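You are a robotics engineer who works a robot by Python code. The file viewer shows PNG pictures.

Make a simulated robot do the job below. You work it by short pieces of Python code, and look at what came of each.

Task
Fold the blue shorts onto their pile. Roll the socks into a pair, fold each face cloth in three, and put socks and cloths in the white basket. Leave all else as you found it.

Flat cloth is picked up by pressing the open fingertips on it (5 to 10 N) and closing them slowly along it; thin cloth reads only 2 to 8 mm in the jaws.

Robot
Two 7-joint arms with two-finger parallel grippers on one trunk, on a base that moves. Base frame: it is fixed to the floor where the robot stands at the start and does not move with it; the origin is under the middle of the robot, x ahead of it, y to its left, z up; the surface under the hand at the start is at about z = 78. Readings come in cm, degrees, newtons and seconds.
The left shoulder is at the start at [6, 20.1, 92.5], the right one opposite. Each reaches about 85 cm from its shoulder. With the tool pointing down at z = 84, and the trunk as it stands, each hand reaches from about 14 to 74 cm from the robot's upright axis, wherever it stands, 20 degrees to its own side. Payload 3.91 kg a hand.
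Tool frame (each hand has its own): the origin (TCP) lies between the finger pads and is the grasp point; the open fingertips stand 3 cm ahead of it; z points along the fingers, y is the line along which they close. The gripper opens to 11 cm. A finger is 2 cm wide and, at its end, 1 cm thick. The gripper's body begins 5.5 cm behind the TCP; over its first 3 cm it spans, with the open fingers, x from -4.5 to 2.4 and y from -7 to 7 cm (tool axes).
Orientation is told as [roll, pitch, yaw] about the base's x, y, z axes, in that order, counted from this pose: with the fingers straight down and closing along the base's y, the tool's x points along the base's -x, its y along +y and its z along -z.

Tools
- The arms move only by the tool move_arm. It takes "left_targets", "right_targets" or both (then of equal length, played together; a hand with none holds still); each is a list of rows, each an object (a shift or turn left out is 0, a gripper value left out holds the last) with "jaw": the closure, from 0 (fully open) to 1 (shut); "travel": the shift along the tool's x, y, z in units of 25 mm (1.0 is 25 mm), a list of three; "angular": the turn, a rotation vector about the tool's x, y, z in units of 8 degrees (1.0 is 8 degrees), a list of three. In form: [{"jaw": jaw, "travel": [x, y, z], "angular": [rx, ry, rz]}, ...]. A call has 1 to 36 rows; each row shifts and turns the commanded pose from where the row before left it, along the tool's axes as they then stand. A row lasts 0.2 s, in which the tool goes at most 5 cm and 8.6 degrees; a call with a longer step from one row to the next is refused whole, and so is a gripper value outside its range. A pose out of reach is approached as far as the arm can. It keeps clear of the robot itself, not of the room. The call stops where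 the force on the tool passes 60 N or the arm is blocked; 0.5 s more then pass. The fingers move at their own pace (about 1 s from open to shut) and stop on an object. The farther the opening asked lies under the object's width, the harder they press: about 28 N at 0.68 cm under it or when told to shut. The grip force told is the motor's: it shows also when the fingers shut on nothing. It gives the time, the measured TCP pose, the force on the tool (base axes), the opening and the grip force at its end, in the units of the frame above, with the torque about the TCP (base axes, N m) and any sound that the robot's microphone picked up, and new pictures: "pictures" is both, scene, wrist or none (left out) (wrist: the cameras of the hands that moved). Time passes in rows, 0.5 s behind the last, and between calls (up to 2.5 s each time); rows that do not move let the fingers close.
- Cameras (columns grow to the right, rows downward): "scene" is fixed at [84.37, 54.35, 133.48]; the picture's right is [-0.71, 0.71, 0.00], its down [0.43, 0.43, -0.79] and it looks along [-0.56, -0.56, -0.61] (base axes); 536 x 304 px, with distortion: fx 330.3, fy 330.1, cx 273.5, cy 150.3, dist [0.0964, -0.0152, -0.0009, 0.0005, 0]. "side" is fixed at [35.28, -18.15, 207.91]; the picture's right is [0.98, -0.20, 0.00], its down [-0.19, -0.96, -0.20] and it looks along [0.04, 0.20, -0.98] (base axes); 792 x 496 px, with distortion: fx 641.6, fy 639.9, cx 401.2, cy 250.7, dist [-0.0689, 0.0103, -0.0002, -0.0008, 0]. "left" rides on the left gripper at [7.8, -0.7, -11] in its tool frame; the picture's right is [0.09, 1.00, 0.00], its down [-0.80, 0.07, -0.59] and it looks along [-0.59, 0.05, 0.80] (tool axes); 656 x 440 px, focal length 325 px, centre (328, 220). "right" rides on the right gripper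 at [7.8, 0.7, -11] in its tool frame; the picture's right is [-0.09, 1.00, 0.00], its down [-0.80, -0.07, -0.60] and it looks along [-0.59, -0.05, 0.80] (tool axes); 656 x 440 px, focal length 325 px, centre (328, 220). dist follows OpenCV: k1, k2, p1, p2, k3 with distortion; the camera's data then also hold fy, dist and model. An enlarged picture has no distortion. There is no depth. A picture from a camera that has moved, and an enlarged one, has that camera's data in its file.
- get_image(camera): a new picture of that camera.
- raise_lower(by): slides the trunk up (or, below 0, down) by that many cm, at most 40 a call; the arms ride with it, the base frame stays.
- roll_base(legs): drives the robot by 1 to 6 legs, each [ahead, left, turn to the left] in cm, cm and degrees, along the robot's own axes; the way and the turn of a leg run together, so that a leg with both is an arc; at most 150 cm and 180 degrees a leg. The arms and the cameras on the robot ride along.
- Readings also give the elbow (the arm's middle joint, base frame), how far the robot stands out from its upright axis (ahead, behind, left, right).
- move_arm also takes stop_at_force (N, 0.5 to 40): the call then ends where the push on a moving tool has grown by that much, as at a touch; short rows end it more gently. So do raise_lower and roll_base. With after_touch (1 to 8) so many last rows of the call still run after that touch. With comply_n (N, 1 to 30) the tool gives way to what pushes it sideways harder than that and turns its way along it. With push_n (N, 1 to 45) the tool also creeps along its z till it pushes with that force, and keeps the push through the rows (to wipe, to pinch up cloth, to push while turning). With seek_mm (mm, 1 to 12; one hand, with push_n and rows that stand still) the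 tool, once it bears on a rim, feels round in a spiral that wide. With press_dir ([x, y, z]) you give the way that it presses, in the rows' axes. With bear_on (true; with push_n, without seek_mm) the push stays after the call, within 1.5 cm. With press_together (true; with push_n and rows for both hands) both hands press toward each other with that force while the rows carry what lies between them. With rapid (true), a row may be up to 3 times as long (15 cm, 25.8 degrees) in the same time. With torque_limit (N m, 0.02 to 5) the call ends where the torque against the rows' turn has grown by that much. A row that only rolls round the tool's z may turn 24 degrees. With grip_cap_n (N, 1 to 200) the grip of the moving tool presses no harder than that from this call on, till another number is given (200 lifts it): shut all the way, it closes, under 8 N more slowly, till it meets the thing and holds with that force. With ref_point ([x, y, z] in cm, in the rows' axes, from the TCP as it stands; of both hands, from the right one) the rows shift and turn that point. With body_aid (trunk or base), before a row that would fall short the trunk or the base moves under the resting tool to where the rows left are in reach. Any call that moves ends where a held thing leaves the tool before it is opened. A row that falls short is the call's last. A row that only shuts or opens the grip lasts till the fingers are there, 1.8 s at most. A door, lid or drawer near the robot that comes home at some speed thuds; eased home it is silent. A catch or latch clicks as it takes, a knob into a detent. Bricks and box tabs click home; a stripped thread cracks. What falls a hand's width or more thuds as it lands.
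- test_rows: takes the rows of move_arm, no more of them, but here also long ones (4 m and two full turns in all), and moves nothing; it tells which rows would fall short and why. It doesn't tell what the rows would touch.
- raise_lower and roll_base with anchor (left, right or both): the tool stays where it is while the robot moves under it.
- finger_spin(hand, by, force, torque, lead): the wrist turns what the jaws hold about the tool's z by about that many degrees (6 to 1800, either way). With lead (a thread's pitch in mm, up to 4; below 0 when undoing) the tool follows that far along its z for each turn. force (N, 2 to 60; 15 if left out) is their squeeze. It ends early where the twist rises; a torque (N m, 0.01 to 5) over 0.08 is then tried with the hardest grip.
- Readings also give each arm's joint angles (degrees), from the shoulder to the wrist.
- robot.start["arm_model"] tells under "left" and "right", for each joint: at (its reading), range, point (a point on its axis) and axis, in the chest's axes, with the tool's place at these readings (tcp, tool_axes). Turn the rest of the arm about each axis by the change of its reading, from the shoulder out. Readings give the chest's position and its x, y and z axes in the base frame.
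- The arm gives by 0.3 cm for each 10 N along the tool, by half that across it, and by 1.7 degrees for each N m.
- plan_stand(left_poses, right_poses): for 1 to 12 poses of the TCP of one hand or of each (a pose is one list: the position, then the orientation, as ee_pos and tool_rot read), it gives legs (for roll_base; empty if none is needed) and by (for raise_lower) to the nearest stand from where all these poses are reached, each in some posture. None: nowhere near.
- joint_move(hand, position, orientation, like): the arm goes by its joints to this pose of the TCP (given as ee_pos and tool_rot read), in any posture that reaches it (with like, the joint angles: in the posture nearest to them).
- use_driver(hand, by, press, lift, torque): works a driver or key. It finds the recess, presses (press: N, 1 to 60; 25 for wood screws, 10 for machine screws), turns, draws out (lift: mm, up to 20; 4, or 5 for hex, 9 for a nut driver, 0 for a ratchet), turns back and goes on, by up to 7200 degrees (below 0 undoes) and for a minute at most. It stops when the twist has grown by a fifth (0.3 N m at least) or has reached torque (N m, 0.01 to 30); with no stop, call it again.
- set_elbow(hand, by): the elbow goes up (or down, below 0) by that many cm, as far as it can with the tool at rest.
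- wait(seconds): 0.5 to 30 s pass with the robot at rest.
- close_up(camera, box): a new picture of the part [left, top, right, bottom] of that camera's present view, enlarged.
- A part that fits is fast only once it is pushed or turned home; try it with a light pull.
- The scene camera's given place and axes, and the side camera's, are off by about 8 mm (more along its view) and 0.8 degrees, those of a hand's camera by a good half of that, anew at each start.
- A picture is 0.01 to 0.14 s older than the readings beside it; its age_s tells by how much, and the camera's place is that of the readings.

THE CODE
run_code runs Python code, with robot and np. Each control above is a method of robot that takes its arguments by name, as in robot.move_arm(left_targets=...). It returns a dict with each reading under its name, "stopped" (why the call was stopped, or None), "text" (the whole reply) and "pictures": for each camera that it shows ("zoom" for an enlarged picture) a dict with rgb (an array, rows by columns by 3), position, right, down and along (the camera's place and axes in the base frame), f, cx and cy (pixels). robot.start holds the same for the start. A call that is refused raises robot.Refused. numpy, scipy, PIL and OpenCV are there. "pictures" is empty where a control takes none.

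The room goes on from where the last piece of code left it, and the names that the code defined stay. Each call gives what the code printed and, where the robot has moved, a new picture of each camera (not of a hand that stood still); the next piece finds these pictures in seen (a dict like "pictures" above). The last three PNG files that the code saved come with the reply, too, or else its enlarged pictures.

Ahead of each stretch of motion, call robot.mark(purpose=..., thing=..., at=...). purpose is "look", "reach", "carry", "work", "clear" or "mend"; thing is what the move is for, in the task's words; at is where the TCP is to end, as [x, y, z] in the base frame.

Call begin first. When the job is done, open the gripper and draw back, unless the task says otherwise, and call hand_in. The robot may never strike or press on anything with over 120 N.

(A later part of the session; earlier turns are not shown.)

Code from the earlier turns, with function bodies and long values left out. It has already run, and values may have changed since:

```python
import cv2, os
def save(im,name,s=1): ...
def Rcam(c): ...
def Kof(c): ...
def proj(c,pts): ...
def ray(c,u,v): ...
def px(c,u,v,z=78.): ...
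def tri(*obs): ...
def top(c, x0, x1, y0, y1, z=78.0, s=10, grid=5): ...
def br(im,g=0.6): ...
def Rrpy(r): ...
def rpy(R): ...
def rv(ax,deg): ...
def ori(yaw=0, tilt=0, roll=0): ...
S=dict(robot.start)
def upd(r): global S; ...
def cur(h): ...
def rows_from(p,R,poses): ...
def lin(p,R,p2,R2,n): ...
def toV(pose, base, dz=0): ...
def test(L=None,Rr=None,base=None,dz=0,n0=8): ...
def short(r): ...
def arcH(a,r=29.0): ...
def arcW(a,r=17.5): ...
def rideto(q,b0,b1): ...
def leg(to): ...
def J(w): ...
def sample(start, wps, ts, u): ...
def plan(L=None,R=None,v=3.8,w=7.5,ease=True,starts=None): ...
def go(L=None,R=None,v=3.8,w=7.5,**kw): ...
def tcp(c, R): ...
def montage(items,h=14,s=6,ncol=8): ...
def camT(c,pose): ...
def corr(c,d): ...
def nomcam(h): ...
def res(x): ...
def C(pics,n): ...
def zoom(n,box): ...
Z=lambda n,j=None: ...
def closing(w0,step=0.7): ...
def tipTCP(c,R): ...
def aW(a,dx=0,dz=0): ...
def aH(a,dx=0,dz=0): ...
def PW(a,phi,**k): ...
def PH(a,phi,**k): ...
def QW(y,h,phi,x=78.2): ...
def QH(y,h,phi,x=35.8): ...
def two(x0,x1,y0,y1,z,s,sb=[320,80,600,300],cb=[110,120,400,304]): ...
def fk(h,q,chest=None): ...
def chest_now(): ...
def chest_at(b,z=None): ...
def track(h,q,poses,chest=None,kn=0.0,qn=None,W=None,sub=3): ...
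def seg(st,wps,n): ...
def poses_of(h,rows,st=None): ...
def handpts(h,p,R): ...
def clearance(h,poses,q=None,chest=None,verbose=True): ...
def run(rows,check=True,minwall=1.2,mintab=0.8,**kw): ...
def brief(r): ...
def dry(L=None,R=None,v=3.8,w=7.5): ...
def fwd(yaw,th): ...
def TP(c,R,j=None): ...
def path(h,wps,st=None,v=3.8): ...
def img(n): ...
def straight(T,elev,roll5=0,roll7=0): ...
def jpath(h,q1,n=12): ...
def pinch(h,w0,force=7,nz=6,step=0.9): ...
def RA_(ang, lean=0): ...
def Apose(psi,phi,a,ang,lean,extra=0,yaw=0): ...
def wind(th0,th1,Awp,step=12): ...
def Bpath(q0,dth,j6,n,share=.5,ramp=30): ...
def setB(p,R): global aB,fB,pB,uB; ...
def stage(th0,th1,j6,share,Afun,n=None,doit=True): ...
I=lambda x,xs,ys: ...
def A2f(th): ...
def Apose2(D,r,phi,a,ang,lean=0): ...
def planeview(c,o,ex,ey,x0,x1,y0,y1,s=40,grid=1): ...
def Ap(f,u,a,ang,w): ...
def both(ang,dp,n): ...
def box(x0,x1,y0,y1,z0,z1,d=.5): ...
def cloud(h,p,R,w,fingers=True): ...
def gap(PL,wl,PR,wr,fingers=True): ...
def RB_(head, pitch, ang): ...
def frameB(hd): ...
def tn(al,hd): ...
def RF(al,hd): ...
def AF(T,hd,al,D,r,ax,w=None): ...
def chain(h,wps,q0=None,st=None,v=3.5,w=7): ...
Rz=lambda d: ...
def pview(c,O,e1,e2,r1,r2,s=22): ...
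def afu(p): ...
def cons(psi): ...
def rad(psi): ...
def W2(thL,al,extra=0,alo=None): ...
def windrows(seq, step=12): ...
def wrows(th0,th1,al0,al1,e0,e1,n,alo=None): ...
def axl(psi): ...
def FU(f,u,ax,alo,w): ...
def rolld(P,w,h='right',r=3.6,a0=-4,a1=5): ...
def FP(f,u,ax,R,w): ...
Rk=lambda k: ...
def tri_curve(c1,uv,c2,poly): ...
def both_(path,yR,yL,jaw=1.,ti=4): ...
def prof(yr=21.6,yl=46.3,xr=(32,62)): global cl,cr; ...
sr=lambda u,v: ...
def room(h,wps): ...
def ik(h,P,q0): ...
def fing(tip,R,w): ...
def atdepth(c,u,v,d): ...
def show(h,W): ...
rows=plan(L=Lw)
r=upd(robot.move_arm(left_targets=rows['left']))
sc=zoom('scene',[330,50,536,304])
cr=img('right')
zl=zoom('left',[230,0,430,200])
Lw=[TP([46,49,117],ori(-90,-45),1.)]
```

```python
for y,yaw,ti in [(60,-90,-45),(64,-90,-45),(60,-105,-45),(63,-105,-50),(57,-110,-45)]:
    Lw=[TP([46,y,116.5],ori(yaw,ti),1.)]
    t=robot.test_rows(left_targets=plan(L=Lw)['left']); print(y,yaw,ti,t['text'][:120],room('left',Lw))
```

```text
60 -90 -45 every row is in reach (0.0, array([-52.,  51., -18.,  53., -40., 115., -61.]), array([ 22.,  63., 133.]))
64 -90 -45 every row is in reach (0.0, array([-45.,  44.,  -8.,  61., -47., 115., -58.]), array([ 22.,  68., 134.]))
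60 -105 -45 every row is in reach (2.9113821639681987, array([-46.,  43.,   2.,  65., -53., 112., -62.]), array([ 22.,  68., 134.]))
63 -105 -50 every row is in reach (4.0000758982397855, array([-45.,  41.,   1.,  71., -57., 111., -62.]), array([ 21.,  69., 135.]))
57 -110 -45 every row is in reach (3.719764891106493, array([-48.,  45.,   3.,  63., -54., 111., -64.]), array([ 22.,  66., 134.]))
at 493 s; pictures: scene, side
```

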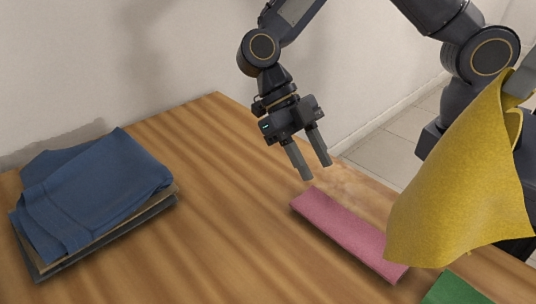

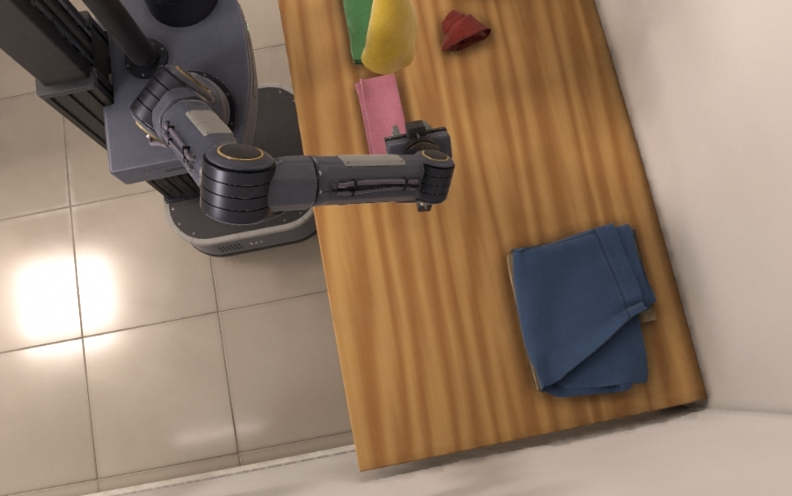

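```python
Lw=[TP([46,60.5,116.5],ori(-105,-50),1.)]
robot.mark(purpose='work',thing='yellow face cloth',at=[45.5,58.3,118.5])
r=go(L=Lw,w=7.5); print(S['left_joint angles'])
```

```text
t 495.1 stopped None
  left [45.38, 58.22, 118.48] [0.1, 50.2, -105.0] F [1.1, -2.0, -1.0] w 0.28 g 27.2 elb [19.9, 66.0, 134.6]
  right [46.1, 25.93, 95.02] [0.1, -42.3, 89.9] F [0.0, 0.0, -0.1] w 4.38 g 0.0 elb [18.8, 11.4, 125.9]
   robot x, y, heading: [-0.62, 54.96, 0.4]
   stops so far: 1
[-52.3, 44.1, -8.2, 66.1, -52.1, 110.2, -63.9]
at 495 s; pictures: scene, left, side
```

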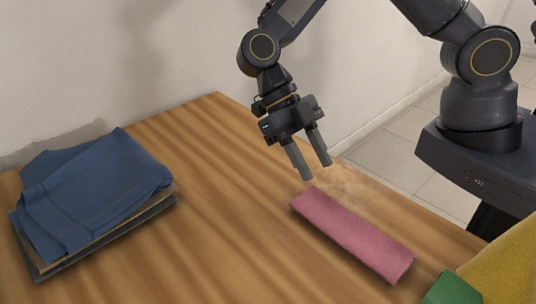

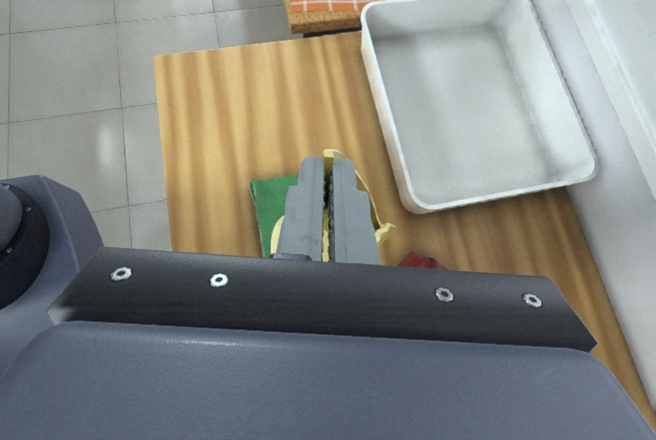

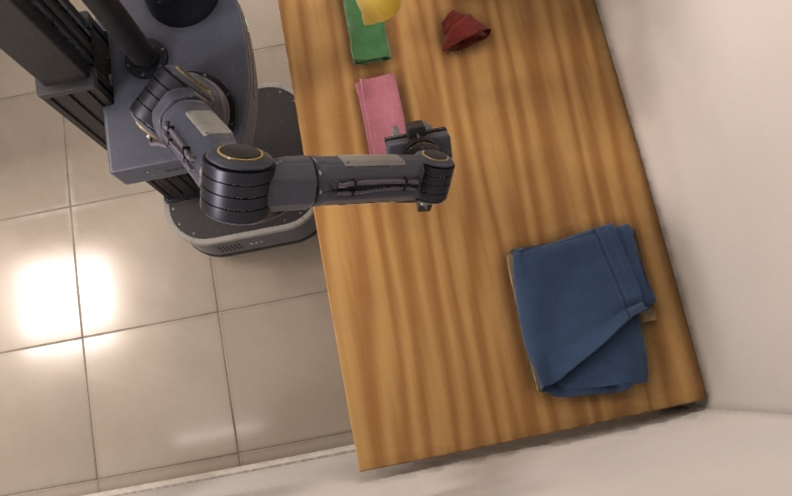

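```python
cr=img('right'); cl=img('left'); sc=zoom('scene',[400,180,536,304])
zl=zoom('left',[240,120,440,270]); save(br(zl,0.9),'a.png',1.5)
zr=zoom('right',[250,130,450,270]); save(br(zr,0.8),'b.png',1.5)
save(br(sc,0.7),'c.png',1.5)
```

```text
at 500 s; pictures: a.png, b.png, c.png
```

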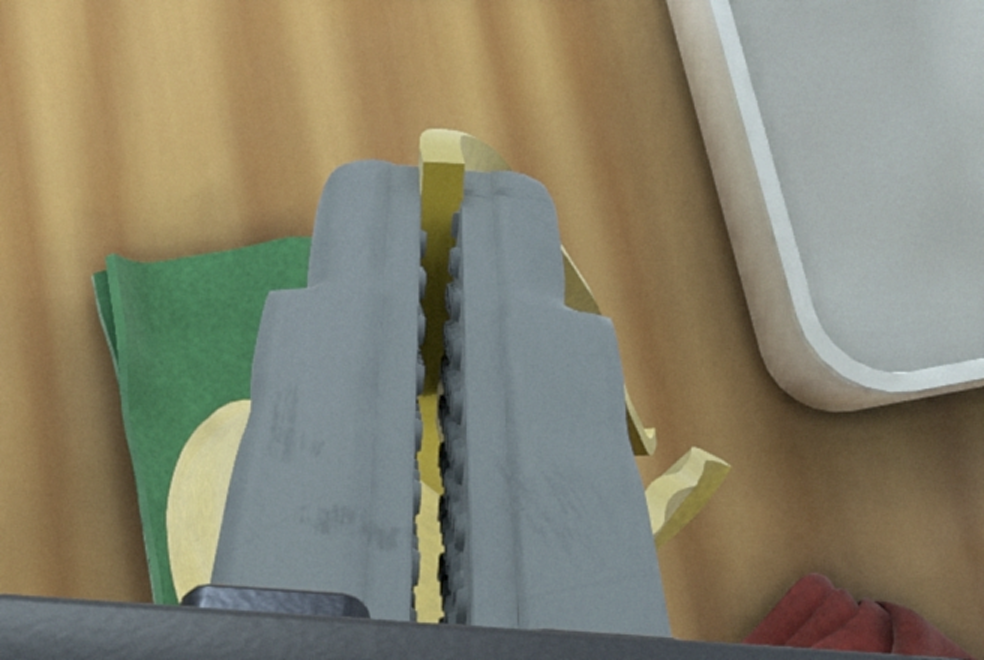

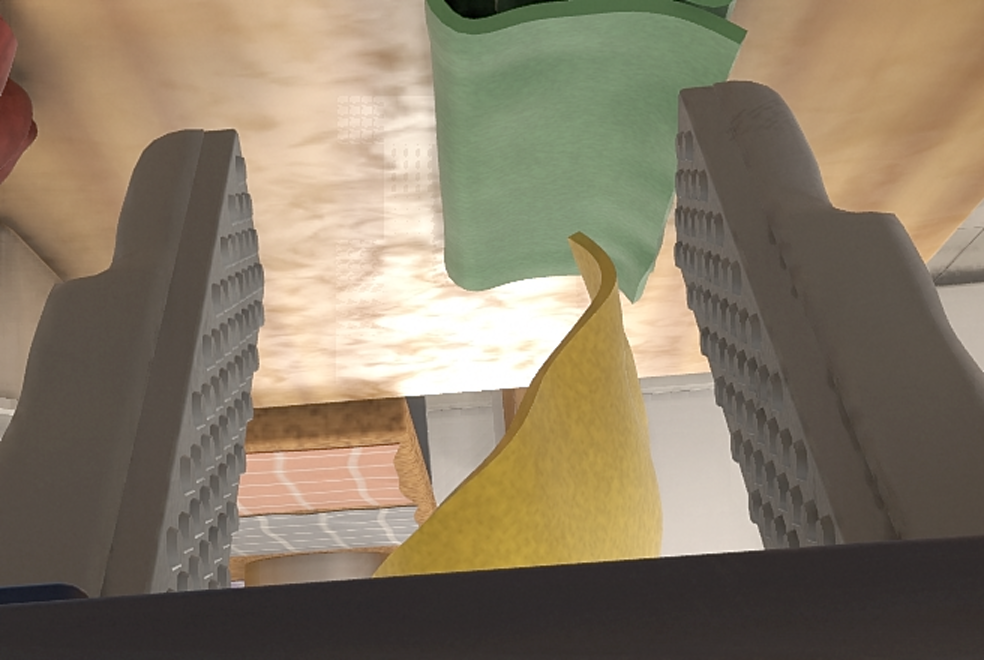

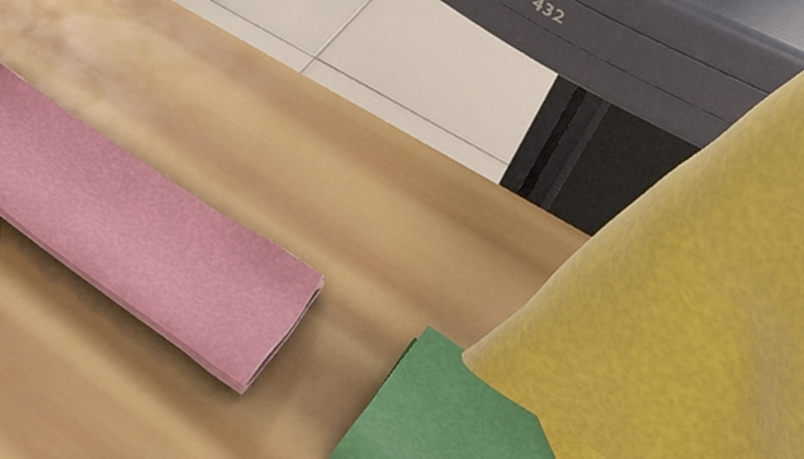

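```python
for uv in [(715,458),(648,440),(175,500),(240,402)]:
    print(uv,[px(zl,uv[0]/1.5,uv[1]/1.5,z) for z in (88,95,102,110)])
sd=zoom('side',[320,0,460,88]); save(br(sd,0.8),'a.png',1.2)
print('bottom corner', [px(zr,576/1.5,236/1.5,z) for z in (84,85,86)])
def aty(c,u,v,y):
    r=ray(c,u,v); o=np.array(c['position']); return np.round(o+r*(y-o[1])/r[1],2)
for uv in [(576,236),(610,280),(505,440),(375,575),(660,520)]:
    print(uv,[aty(zr,uv[0]/1.5,uv[1]/1.5,y) for y in (52,57,62)])
for uv in [(463,357),(540,415),(804,70)]:
    print('sc',uv,[px(sc,uv[0]/1.5,uv[1]/1.5,z) for z in (85,90,95,100)])
print(tri_curve(sc,np.array([463,357])/1.5,zr,np.array([(576,236),(610,280),(505,440),(375,575)])/1.5))
```

```text
(715, 458) [array([57.57, 62.51, 88.  ]), array([55.35, 61.29, 95.  ]), array([ 53.13,  60.07, 102.  ]), array([ 50.6 ,  58.67, 110.  ])]
(648, 440) [array([55.6 , 63.49, 88.  ]), array([53.69, 62.11, 95.  ]), array([ 51.79,  60.73, 102.  ]), array([ 49.62,  59.15, 110.  ])]
(175, 500) [array([40.71, 64.41, 88.  ]), array([41.2 , 62.88, 95.  ]), array([ 41.7 ,  61.35, 102.  ]), array([ 42.27,  59.61, 110.  ])]
(240, 402) [array([43.19, 67.11, 88.  ]), array([43.29, 65.14, 95.  ]), array([ 43.38,  63.18, 102.  ]), array([ 43.5 ,  60.94, 110.  ])]
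bottom corner [array([42.8 , 56.81, 84.  ]), array([43.03, 53.74, 85.  ]), array([43.27, 50.66, 86.  ])]
(576, 236) [array([43.17, 52.  , 85.56]), array([42.78, 57.  , 83.94]), array([42.4 , 62.  , 82.31])]
(610, 280) [array([42.38, 52.  , 86.85]), array([41.9 , 57.  , 85.39]), array([41.42, 62.  , 83.93])]
(505, 440) [array([45.48, 52.  , 90.92]), array([45.39, 57.  , 89.98]), array([45.3 , 62.  , 89.03])]
(375, 575) [array([49.08, 52.  , 94.18]), array([49.44, 57.  , 93.65]), array([49.81, 62.  , 93.12])]
(660, 520) [array([41.71, 52.  , 93.3 ]), array([41.14, 57.  , 92.66]), array([40.57, 62.  , 92.02])]
sc (463, 357) [array([42.71, 53.02, 85.  ]), array([47.04, 53.13, 90.  ]), array([51.36, 53.25, 95.  ]), array([ 55.68,  53.36, 100.  ])]
sc (540, 415) [array([43.06, 56.28, 85.  ]), array([47.35, 56.05, 90.  ]), array([51.64, 55.83, 95.  ]), array([ 55.92,  55.6 , 100.  ])]
sc (804, 70) [array([12.96, 58.63, 85.  ]), array([20.41, 58.16, 90.  ]), array([27.86, 57.68, 95.  ]), array([ 35.31,  57.21, 100.  ])]
(array([43.01, 53.03, 85.36]), 0.01)
at 500 s; pictures: a.png
```

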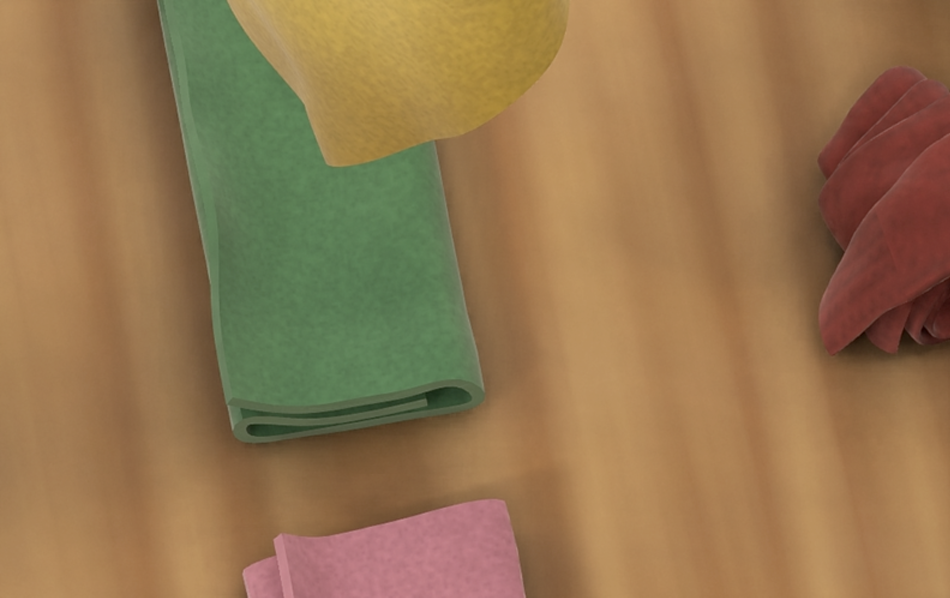

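```python
for pos,yaw,ti in [([46,52,117],-195,-50),([46,52,117],-210,-50),([46,50,117],-225,-50),([46,50,117],-210,-60),([44,46,117],-220,-55)]:
    Lw=[TP([46,57,117],ori((yaw-105)/2,ti),1.),TP(pos,ori(yaw,ti),1.)]
    t=robot.test_rows(left_targets=plan(L=Lw)['left']); print(pos,yaw,ti,t['text'][:160],room('left',Lw))
```

```text
[46, 52, 117] -195 -50 every row is in reach (6.985489622264055, array([ -43.,   12.,    7.,  105.,  -58.,   45., -118.]), array([ 11.,  82., 138.]))
[46, 52, 117] -210 -50 every row is in reach (7.049159048029637, array([ -34.,    9.,    9.,  107.,  -41.,   33., -147.]), array([ 10.,  84., 138.]))
[46, 50, 117] -225 -50 every row is in reach (0.0, array([ -13.,   11.,   27.,  104.,  -22.,   31., -172.]), array([ 12.,  85., 137.]))
[46, 50, 117] -210 -60 every row is in reach (7.012307936580058, array([ -42.,    9.,    2.,  113.,  -67.,   23., -119.]), array([  9.,  83., 138.]))
[44, 46, 117] -220 -55 every row is in reach (7.122559607258879, array([ -35.,   12.,   12.,  108.,  -43.,   24., -147.]), array([ 11.,  83., 138.]))
at 500 s; pictures: scene, side
```

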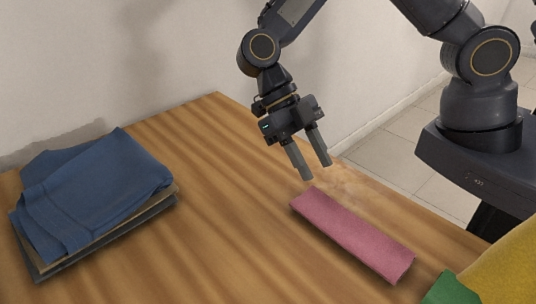

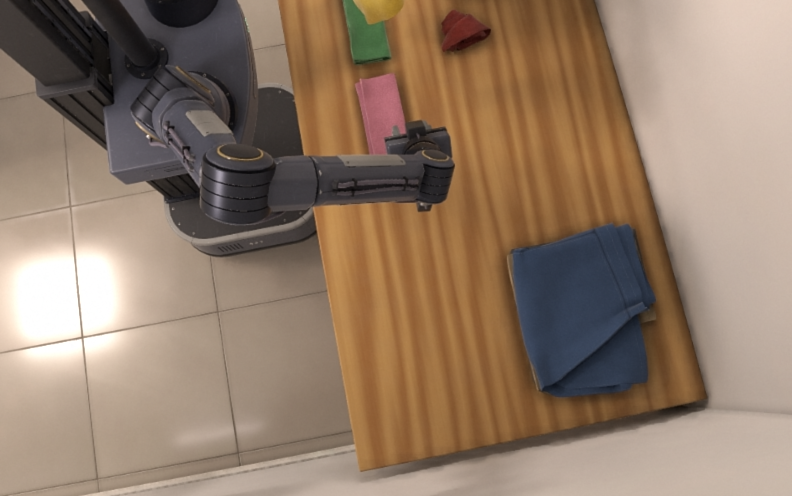

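```python
Lw=[TP([46.5,57,117],ori(-162,-53),1.),TP([46,50,117],ori(-220,-55),1.)]
robot.mark(purpose='work',thing='yellow face cloth',at=[44.1,51.6,118.7])
r=go(L=Lw,w=7.5); print(S['left_joint angles'])
```

```text
t 504.2 stopped None
  left [44.15, 51.61, 118.72] [0.6, 55.1, 140.6] F [0.8, 0.1, -1.5] w 0.28 g 26.8 elb [10.1, 84.5, 137.6]
  right [46.09, 25.95, 95.06] [0.0, -42.3, 89.9] F [0.3, 0.0, 0.0] w 4.38 g 0.0 elb [18.8, 11.4, 125.9]
   robot x, y, heading: [-0.63, 54.96, 0.4]
   stops so far: 1
[-27.0, 8.7, 13.1, 108.7, -31.1, 22.3, -163.7]
at 504 s; pictures: scene, left, side
```

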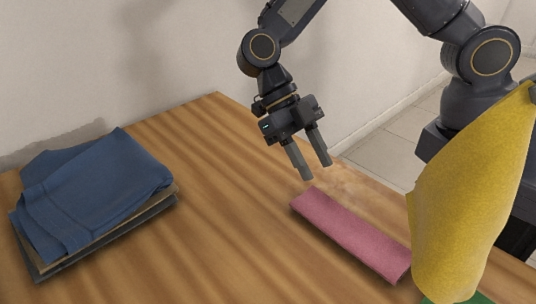

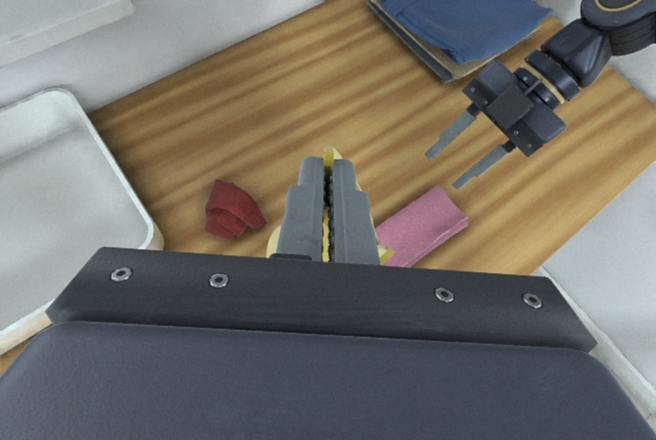

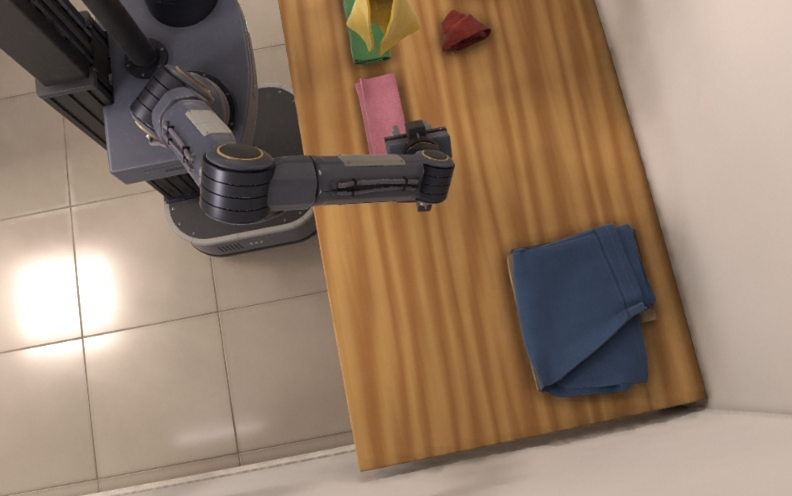

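```python
sd=zoom('side',[335,0,467,82]); save(br(sd,0.8),'a.png',1.2)
sc=zoom('scene',[360,140,470,240]); save(br(sc,0.7),'b.png',1.8)
zl=zoom('left',[330,200,430,280]); save(br(zl,0.9),'c.png',1.2)
cr=img('right')
```

```text
at 509 s; pictures: a.png, b.png, c.png
```

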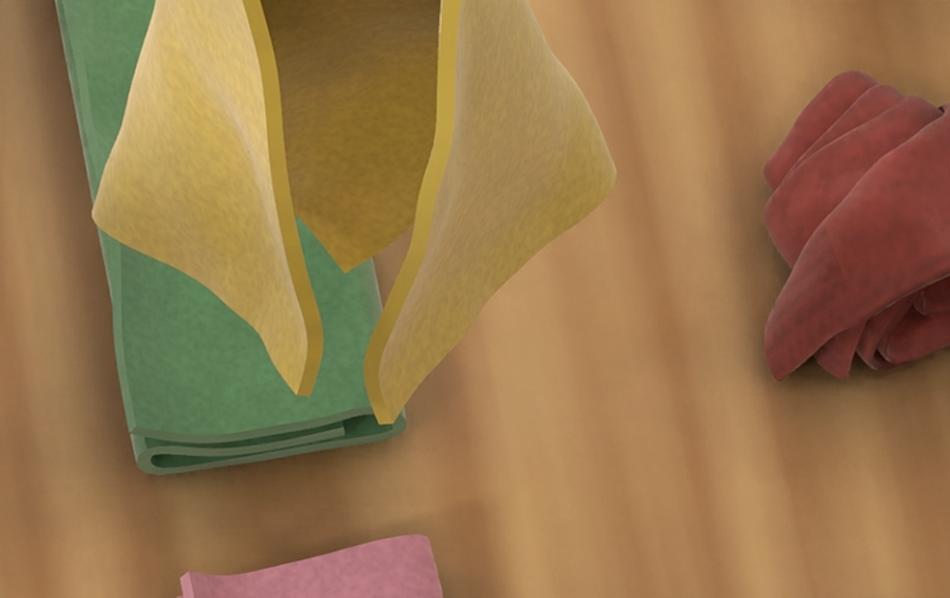

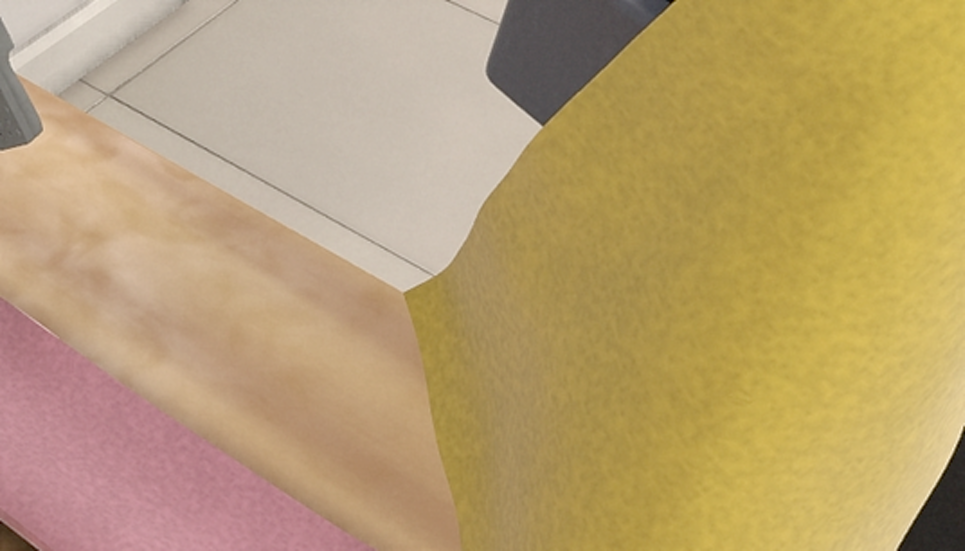

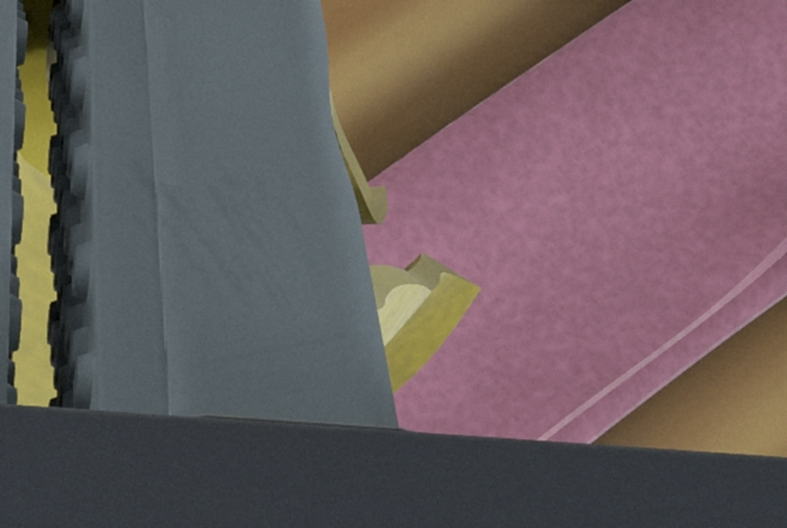

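```python
print('E2 corner',tri((sd,385/1.2,422/1.2),(sc,404/1.8,292/1.8)))
for uv in [(372,375),(385,325),(420,240),(435,150),(448,20)]:
    print('E2',tri_curve(sd,np.array(uv)/1.2,sc,np.array([(404,292),(438,274),(465,243),(483,203),(525,145),(680,0)])/1.8))
for uv in [(302,394),(314,335),(295,250),(275,130),(255,10)]:
    print('E1',uv,[px(sd,uv[0]/1.2,uv[1]/1.2,z) for z in (94,96,98,102,108)])
print(px(sd,345/1.2,272/1.2,85.4))
for uv in [(378,205),(420,258),(462,280)]:
    print('L',uv,[px(zl,uv[0]/1.2,uv[1]/1.2,z) for z in (94,96,98,102,108,116)])
```

```text
E2 corner (array([44.5 , 41.71, 96.04]), [0.22, 0.22])
E2 (array([44.44, 42.38, 97.02]), 0.0)
E2 (array([44.93, 42.92, 98.46]), 0.01)
E2 (array([ 45.99,  43.49, 101.35]), 0.0)
E2 (array([ 46.55,  44.15, 104.22]), 0.04)
E2 (array([ 47.08,  45.42, 107.83]), 0.03)
E1 (302, 394) [array([42.72, 43.83, 94.  ]), array([42.59, 42.74, 96.  ]), array([42.45, 41.65, 98.  ]), array([ 42.19,  39.48, 102.  ]), array([ 41.8 ,  36.21, 108.  ])]
E1 (314, 335) [array([43.36, 45.5 , 94.  ]), array([43.21, 44.38, 96.  ]), array([43.07, 43.26, 98.  ]), array([ 42.79,  41.02, 102.  ]), array([ 42.36,  37.67, 108.  ])]
E1 (295, 250) [array([43.31, 48.09, 94.  ]), array([43.17, 46.93, 96.  ]), array([43.02, 45.76, 98.  ]), array([ 42.74,  43.44, 102.  ]), array([ 42.32,  39.94, 108.  ])]
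E1 (275, 130) [array([43.42, 51.76, 94.  ]), array([43.28, 50.53, 96.  ]), array([43.14, 49.3 , 98.  ]), array([ 42.85,  46.85, 102.  ]), array([ 42.42,  43.16, 108.  ])]
E1 (255, 10) [array([43.54, 55.47, 94.  ]), array([43.39, 54.18, 96.  ]), array([43.25, 52.88, 98.  ]), array([ 42.96,  50.29, 102.  ]), array([ 42.52,  46.41, 108.  ])]
[45.23 52.12 85.4 ]
L (378, 205) [array([44.71, 41.  , 94.  ]), array([44.51, 41.76, 96.  ]), array([44.31, 42.52, 98.  ]), array([ 43.91,  44.05, 102.  ]), array([ 43.31,  46.34, 108.  ]), array([ 42.51,  49.39, 116.  ])]
L (420, 258) [array([43.48, 41.01, 94.  ]), array([43.34, 41.77, 96.  ]), array([43.21, 42.54, 98.  ]), array([ 42.94,  44.06, 102.  ]), array([ 42.54,  46.34, 108.  ]), array([ 42.  ,  49.39, 116.  ])]
L (462, 280) [array([42.7 , 40.65, 94.  ]), array([42.61, 41.43, 96.  ]), array([42.52, 42.21, 98.  ]), array([ 42.33,  43.77, 102.  ]), array([ 42.05,  46.12, 108.  ]), array([ 41.68,  49.24, 116.  ])]
at 509 s; pictures: none, as the robot has not moved
```

```python
Oc=ori(100,65); zc=Oc[:,2]; tc=np.array([42.35,44.9,97.85])
Rw=[TP(tc-5.5*zc,Oc,J(2.2))]
dry(R=Rw); print(gap(cur('left'),0.3,TP(tc,Oc),2.2))
robot.mark(purpose='reach',thing='yellow face cloth',at=[float(x) for x in tc-3*zc])
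r=go(R=Rw,v=3)
zr=zoom('right',[250,80,410,240]); sd=zoom('side',[335,0,467,82])
im2=cv2.resize(br(zr,0.8),None,fx=1.5,fy=1.5,interpolation=cv2.INTER_CUBIC).copy()
for tp,col in((tc,(255,0,0)),(tc-2.3*zc,(0,0,255))):
    for q in fing(tp,Oc,2.2): cv2.polylines(im2,[np.int32(proj(zr,q)*1.5)],False,col,1)
save(im2,'a.png'); save(br(sd,0.8),'b.png',1.2)
```

```text
5 rows every row is in reach
  right wall 39.7 table 17.2 err 0.0 jointroom 42 q [  47.   41.   44.   94.   16.   73. -112.] elb [ 20.3  10.6 124.1]
14.117548584555873
t 511.1 stopped None
  left [44.15, 51.63, 118.71] [0.5, 55.1, 140.6] F [0.9, 0.3, -1.4] w 0.28 g 26.4 elb [10.0, 84.5, 137.7]
  right [43.7, 37.35, 101.44] [0.7, -64.8, 99.6] F [0.4, 0.1, 0.3] w 2.1 g 0.0 elb [20.2, 10.9, 124.3]
   robot x, y, heading: [-0.63, 54.96, 0.4]
   stops so far: 1
at 512 s; pictures: scene, right, side, a.png, b.png
```

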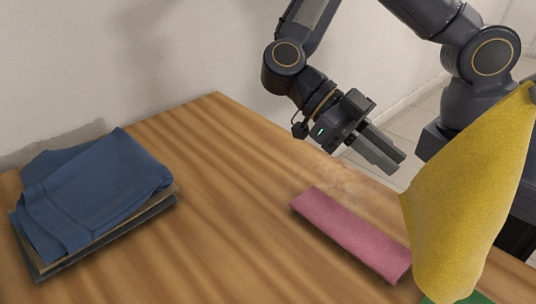

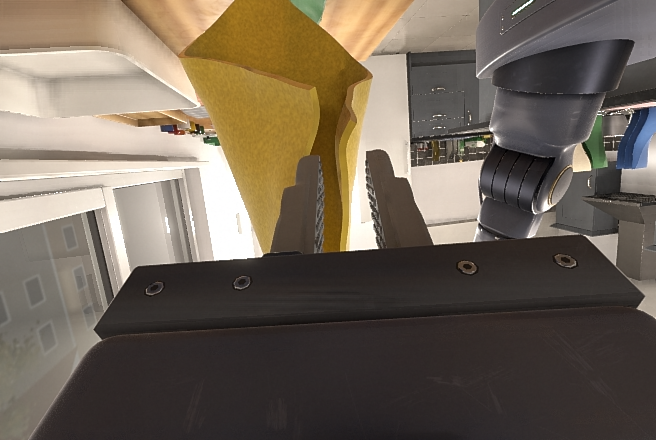

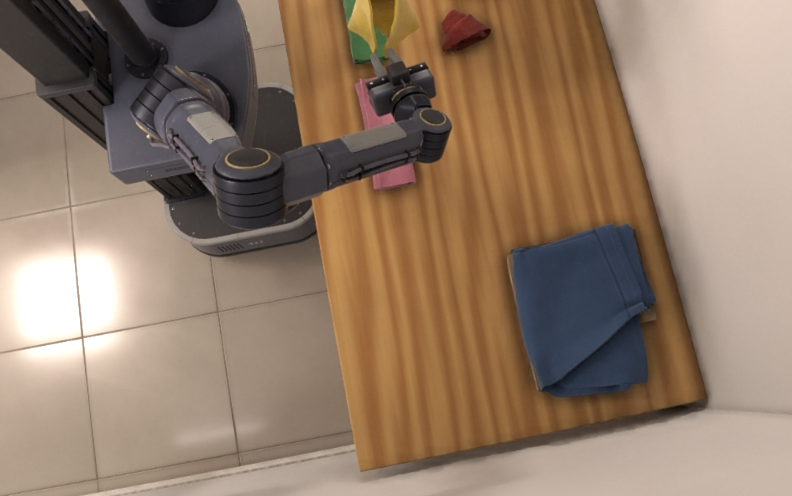

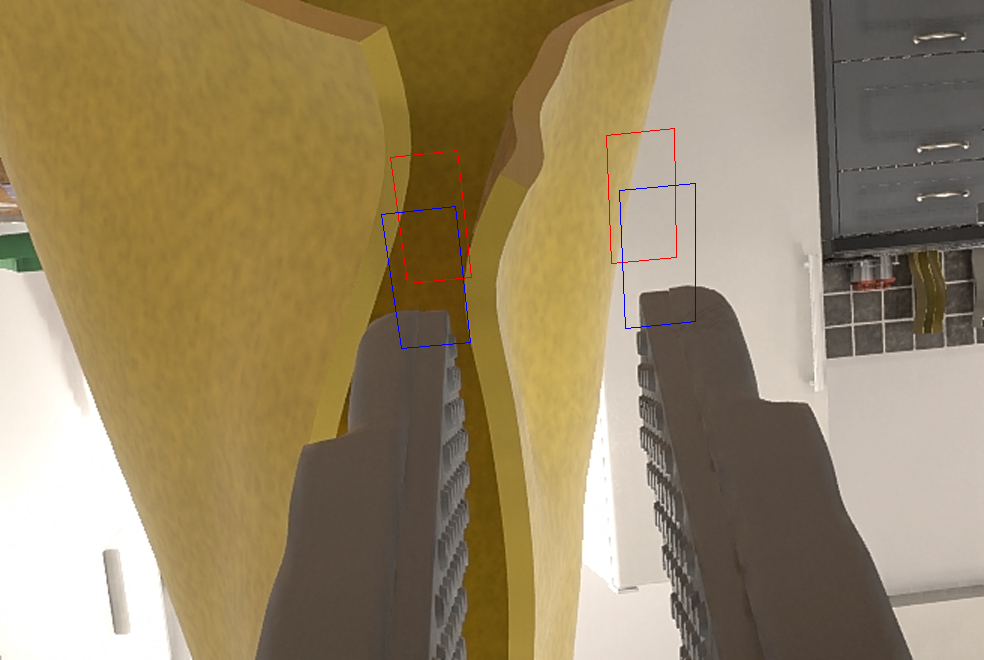

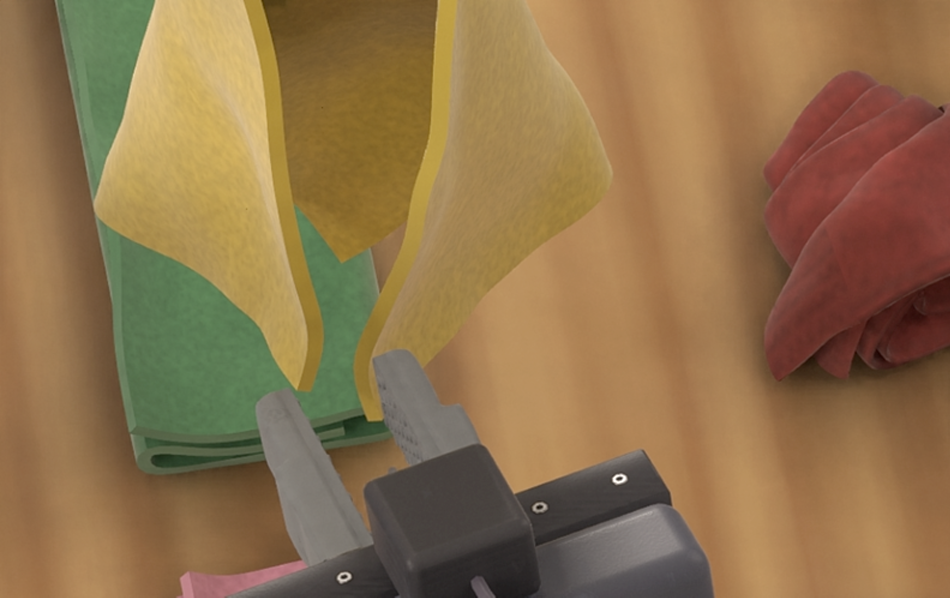

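```python
zr=zoom('right',[250,80,410,240]); sd=zoom('side',[335,0,467,82])
save(br(zr,0.8),'a.png',1.5); save(br(sd,0.8),'b.png',1.2)
p,R=cur('right')
print('E1c',tri((zr,512/1.5,183/1.5),(sd,302/1.2,389/1.2)),'E2c',tri((zr,374/1.5,33/1.5),(sd,373/1.2,420/1.2)))
P1=np.array([(302,389),(314,360),(316,325),(306,280),(294,245),(275,130),(255,10)])/1.2
P2=np.array([(373,420),(364,385),(364,355),(378,315),(415,230),(432,150),(446,20)])/1.2
for uv in [(512,183),(490,235),(484,290),(490,360),(510,450),(520,560)]:
    q=tri_curve(zr,np.array(uv)/1.5,sd,P1); print('E1',q,np.round(R.T@(q[0]-tc),2))
for uv in [(374,33),(394,100),(397,170),(378,260),(345,350),(325,430)]:
    q=tri_curve(zr,np.array(uv)/1.5,sd,P2); print('E2',q,np.round(R.T@(q[0]-tc),2))
```

```text
E1c (array([42.83, 42.07, 97.66]), [0.33, 0.33]) E2c (array([44.55, 41.8 , 95.78]), [0.22, 0.22])
E1 (array([43.01, 42.95, 97.63]), 0.0) [ 1.06 -0.3  -1.75]
E1 (array([43.14, 44.48, 98.2 ]), 0.0) [-0.08 -0.7  -0.65]
E1 (array([43.  , 46.7 , 98.94]), 0.0) [-1.7  -0.95  1.03]
E1 (array([ 42.95,  47.01, 100.1 ]), 0.0) [-2.88 -0.95  0.82]
E1 (array([ 42.86,  46.28, 101.59]), 0.0) [-3.93 -0.73 -0.45]
E1 (array([ 42.76,  46.9 , 103.57]), 0.0) [-5.99 -0.73 -0.72]
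E2 (array([44.59, 44.13, 95.34]), 0.0) [ 2.75 -2.08  0.02]
E2 (array([44.46, 43.46, 96.36]), 0.01) [ 2.1  -1.83 -0.99]
E2 (array([44.53, 43.2 , 97.31]), 0.01) [ 1.36 -1.85 -1.64]
E2 (array([44.92, 43.46, 98.48]), 0.01) [ 0.22 -2.27 -1.97]
E2 (array([45.47, 43.78, 99.67]), 0.02) [-0.96 -2.86 -2.28]
E2 (array([ 45.9 ,  44.01, 100.79]), 0.0) [-2.03 -3.32 -2.62]
at 512 s; pictures: a.png, b.png
```

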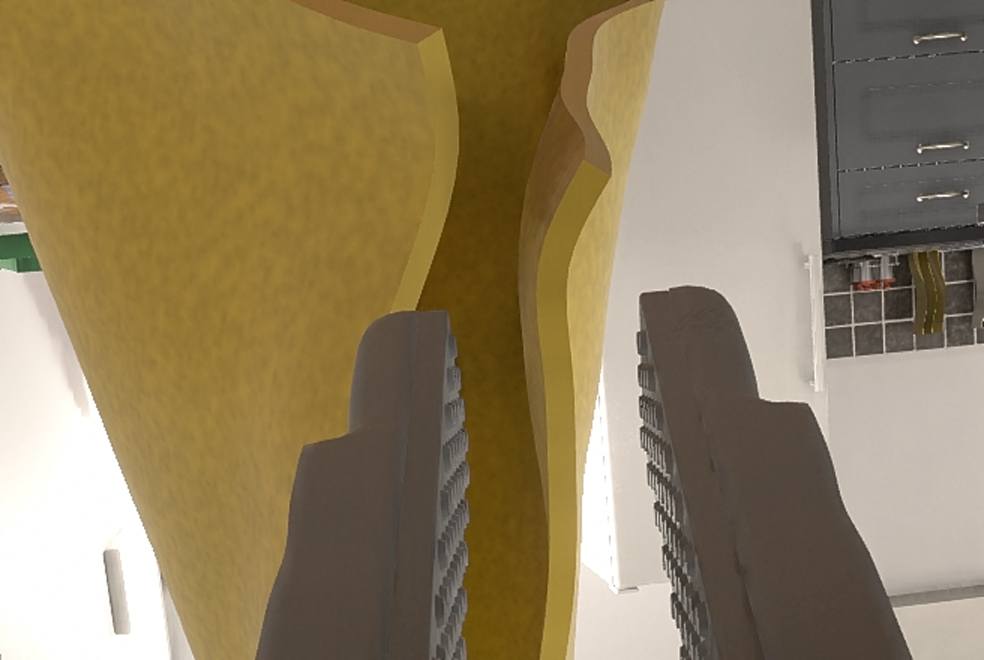

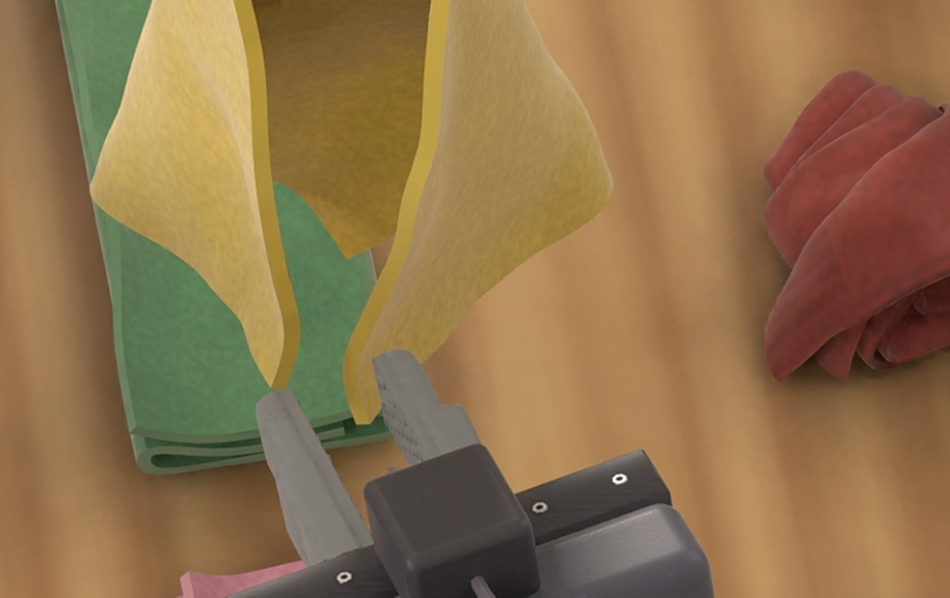

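```python
zr=zoom('right',[250,80,410,240]); sd=zoom('side',[335,0,467,82])
im2=cv2.resize(br(zr,0.8),None,fx=1.5,fy=1.5,interpolation=cv2.INTER_CUBIC).copy()
for tp,col in((tc,(255,0,0)),(tc-2.3*zc,(0,0,255))):
    for q in fing(tp,Oc,2.2): cv2.polylines(im2,[np.int32(proj(zr,q)*1.5)],False,col,1)
save(im2,'a.png'); save(br(sd,0.8),'b.png',1.2)
```

```text
at 512 s; pictures: a.png, b.png
```

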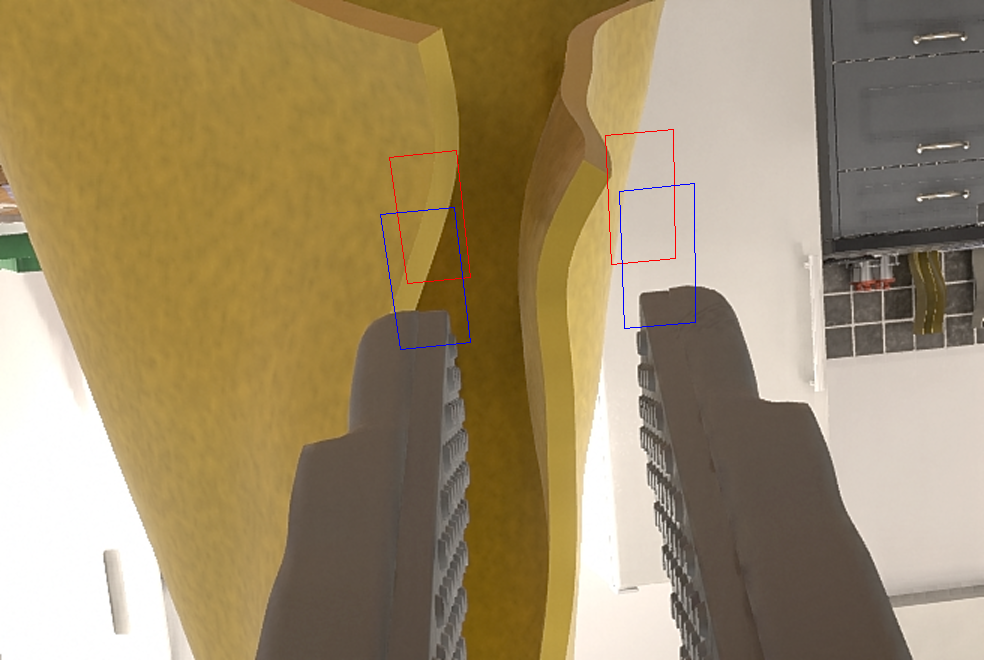

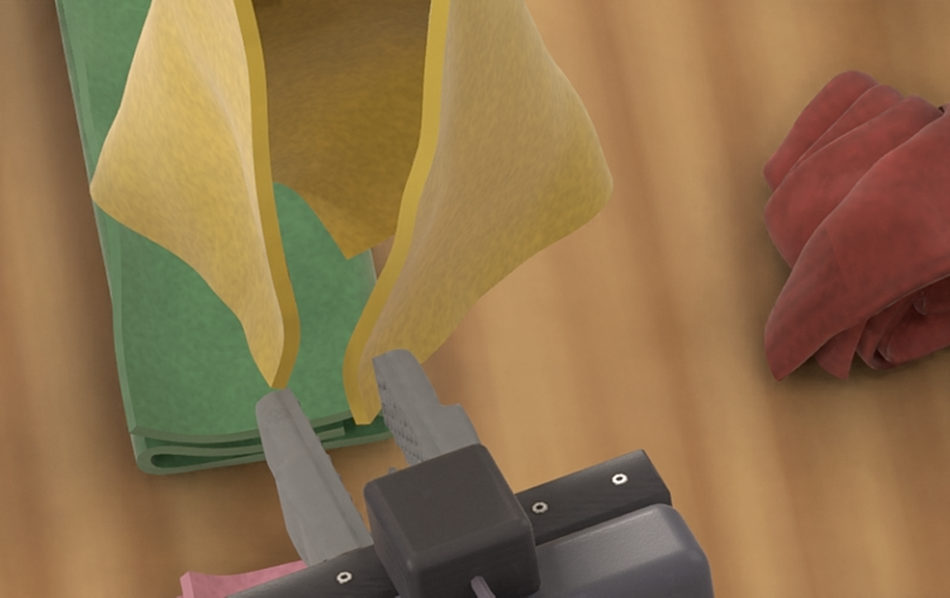

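```python
ims=[]
for i in range(4):
    upd(robot.wait(seconds=0.5)); z=zoom('right',[250,80,410,240]); ims.append(br(z,0.8)[0:300,220:450]); print(S['t'])
save(np.hstack(ims),'a.png',1.2); zr=z; sd=zoom('side',[335,0,467,82]); save(br(sd,0.8),'b.png',1.2)
```

```text
512.5
513.5
514.0
515.0
at 515 s; pictures: scene, side, a.png, b.png
```

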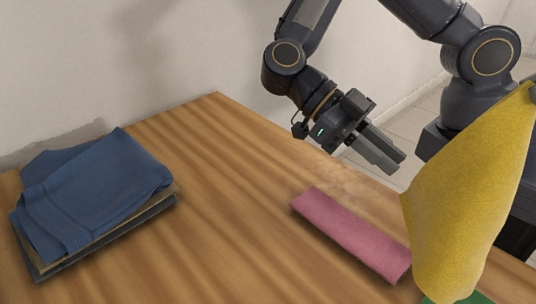

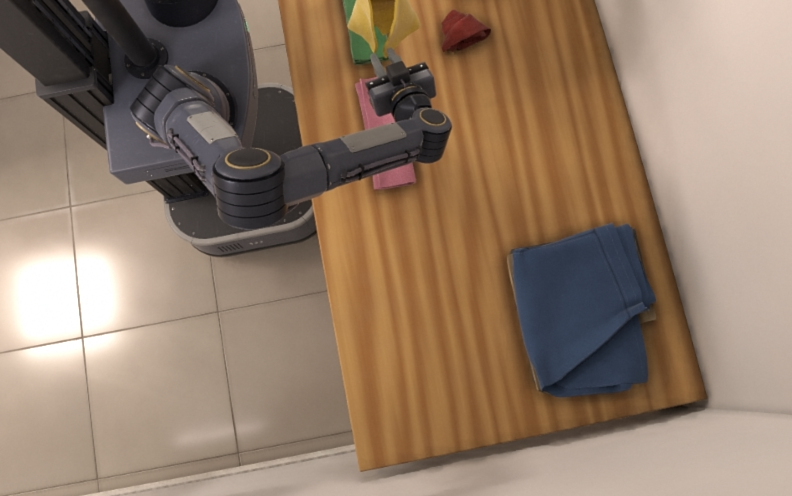

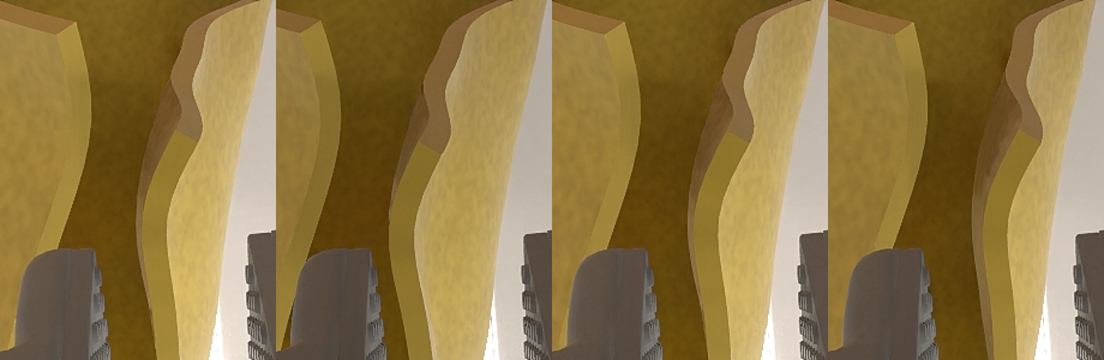

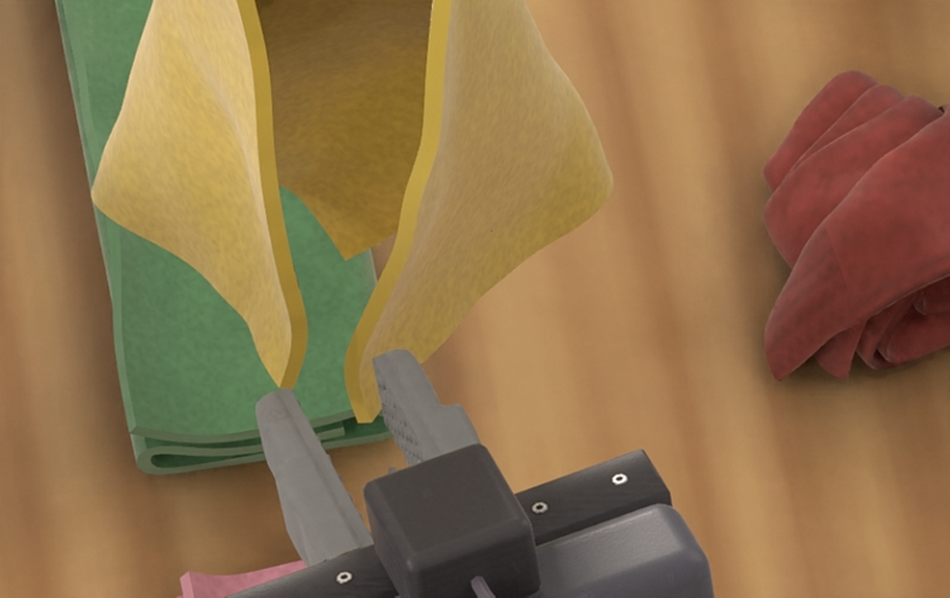

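```python
tc2=tc+Oc@np.array([-0.25,0.22,0])
r=go(R=[TP(tc2-3.6*zc,Oc,J(2.2)),TP(tc2,Oc,J(2.2))],v=1.6)
zr=zoom('right',[250,80,410,240]); save(br(zr,0.8),'a.png',1.5)
sd=zoom('side',[335,0,467,82]); save(br(sd,0.8),'b.png',1.2)
```

```text
t 516.2 stopped None
  left [44.15, 51.64, 118.71] [0.5, 55.1, 140.6] F [0.9, 0.3, -1.6] w 0.28 g 26.8 elb [10.1, 84.5, 137.7]
  right [42.62, 42.33, 99.32] [-0.1, -65.2, 99.8] F [0.4, -0.1, 0.7] w 2.1 g 0.1 elb [21.7, 11.3, 123.6]
   robot x, y, heading: [-0.63, 54.96, 0.4]
   stops so far: 1
at 517 s; pictures: scene, right, side, a.png, b.png
```

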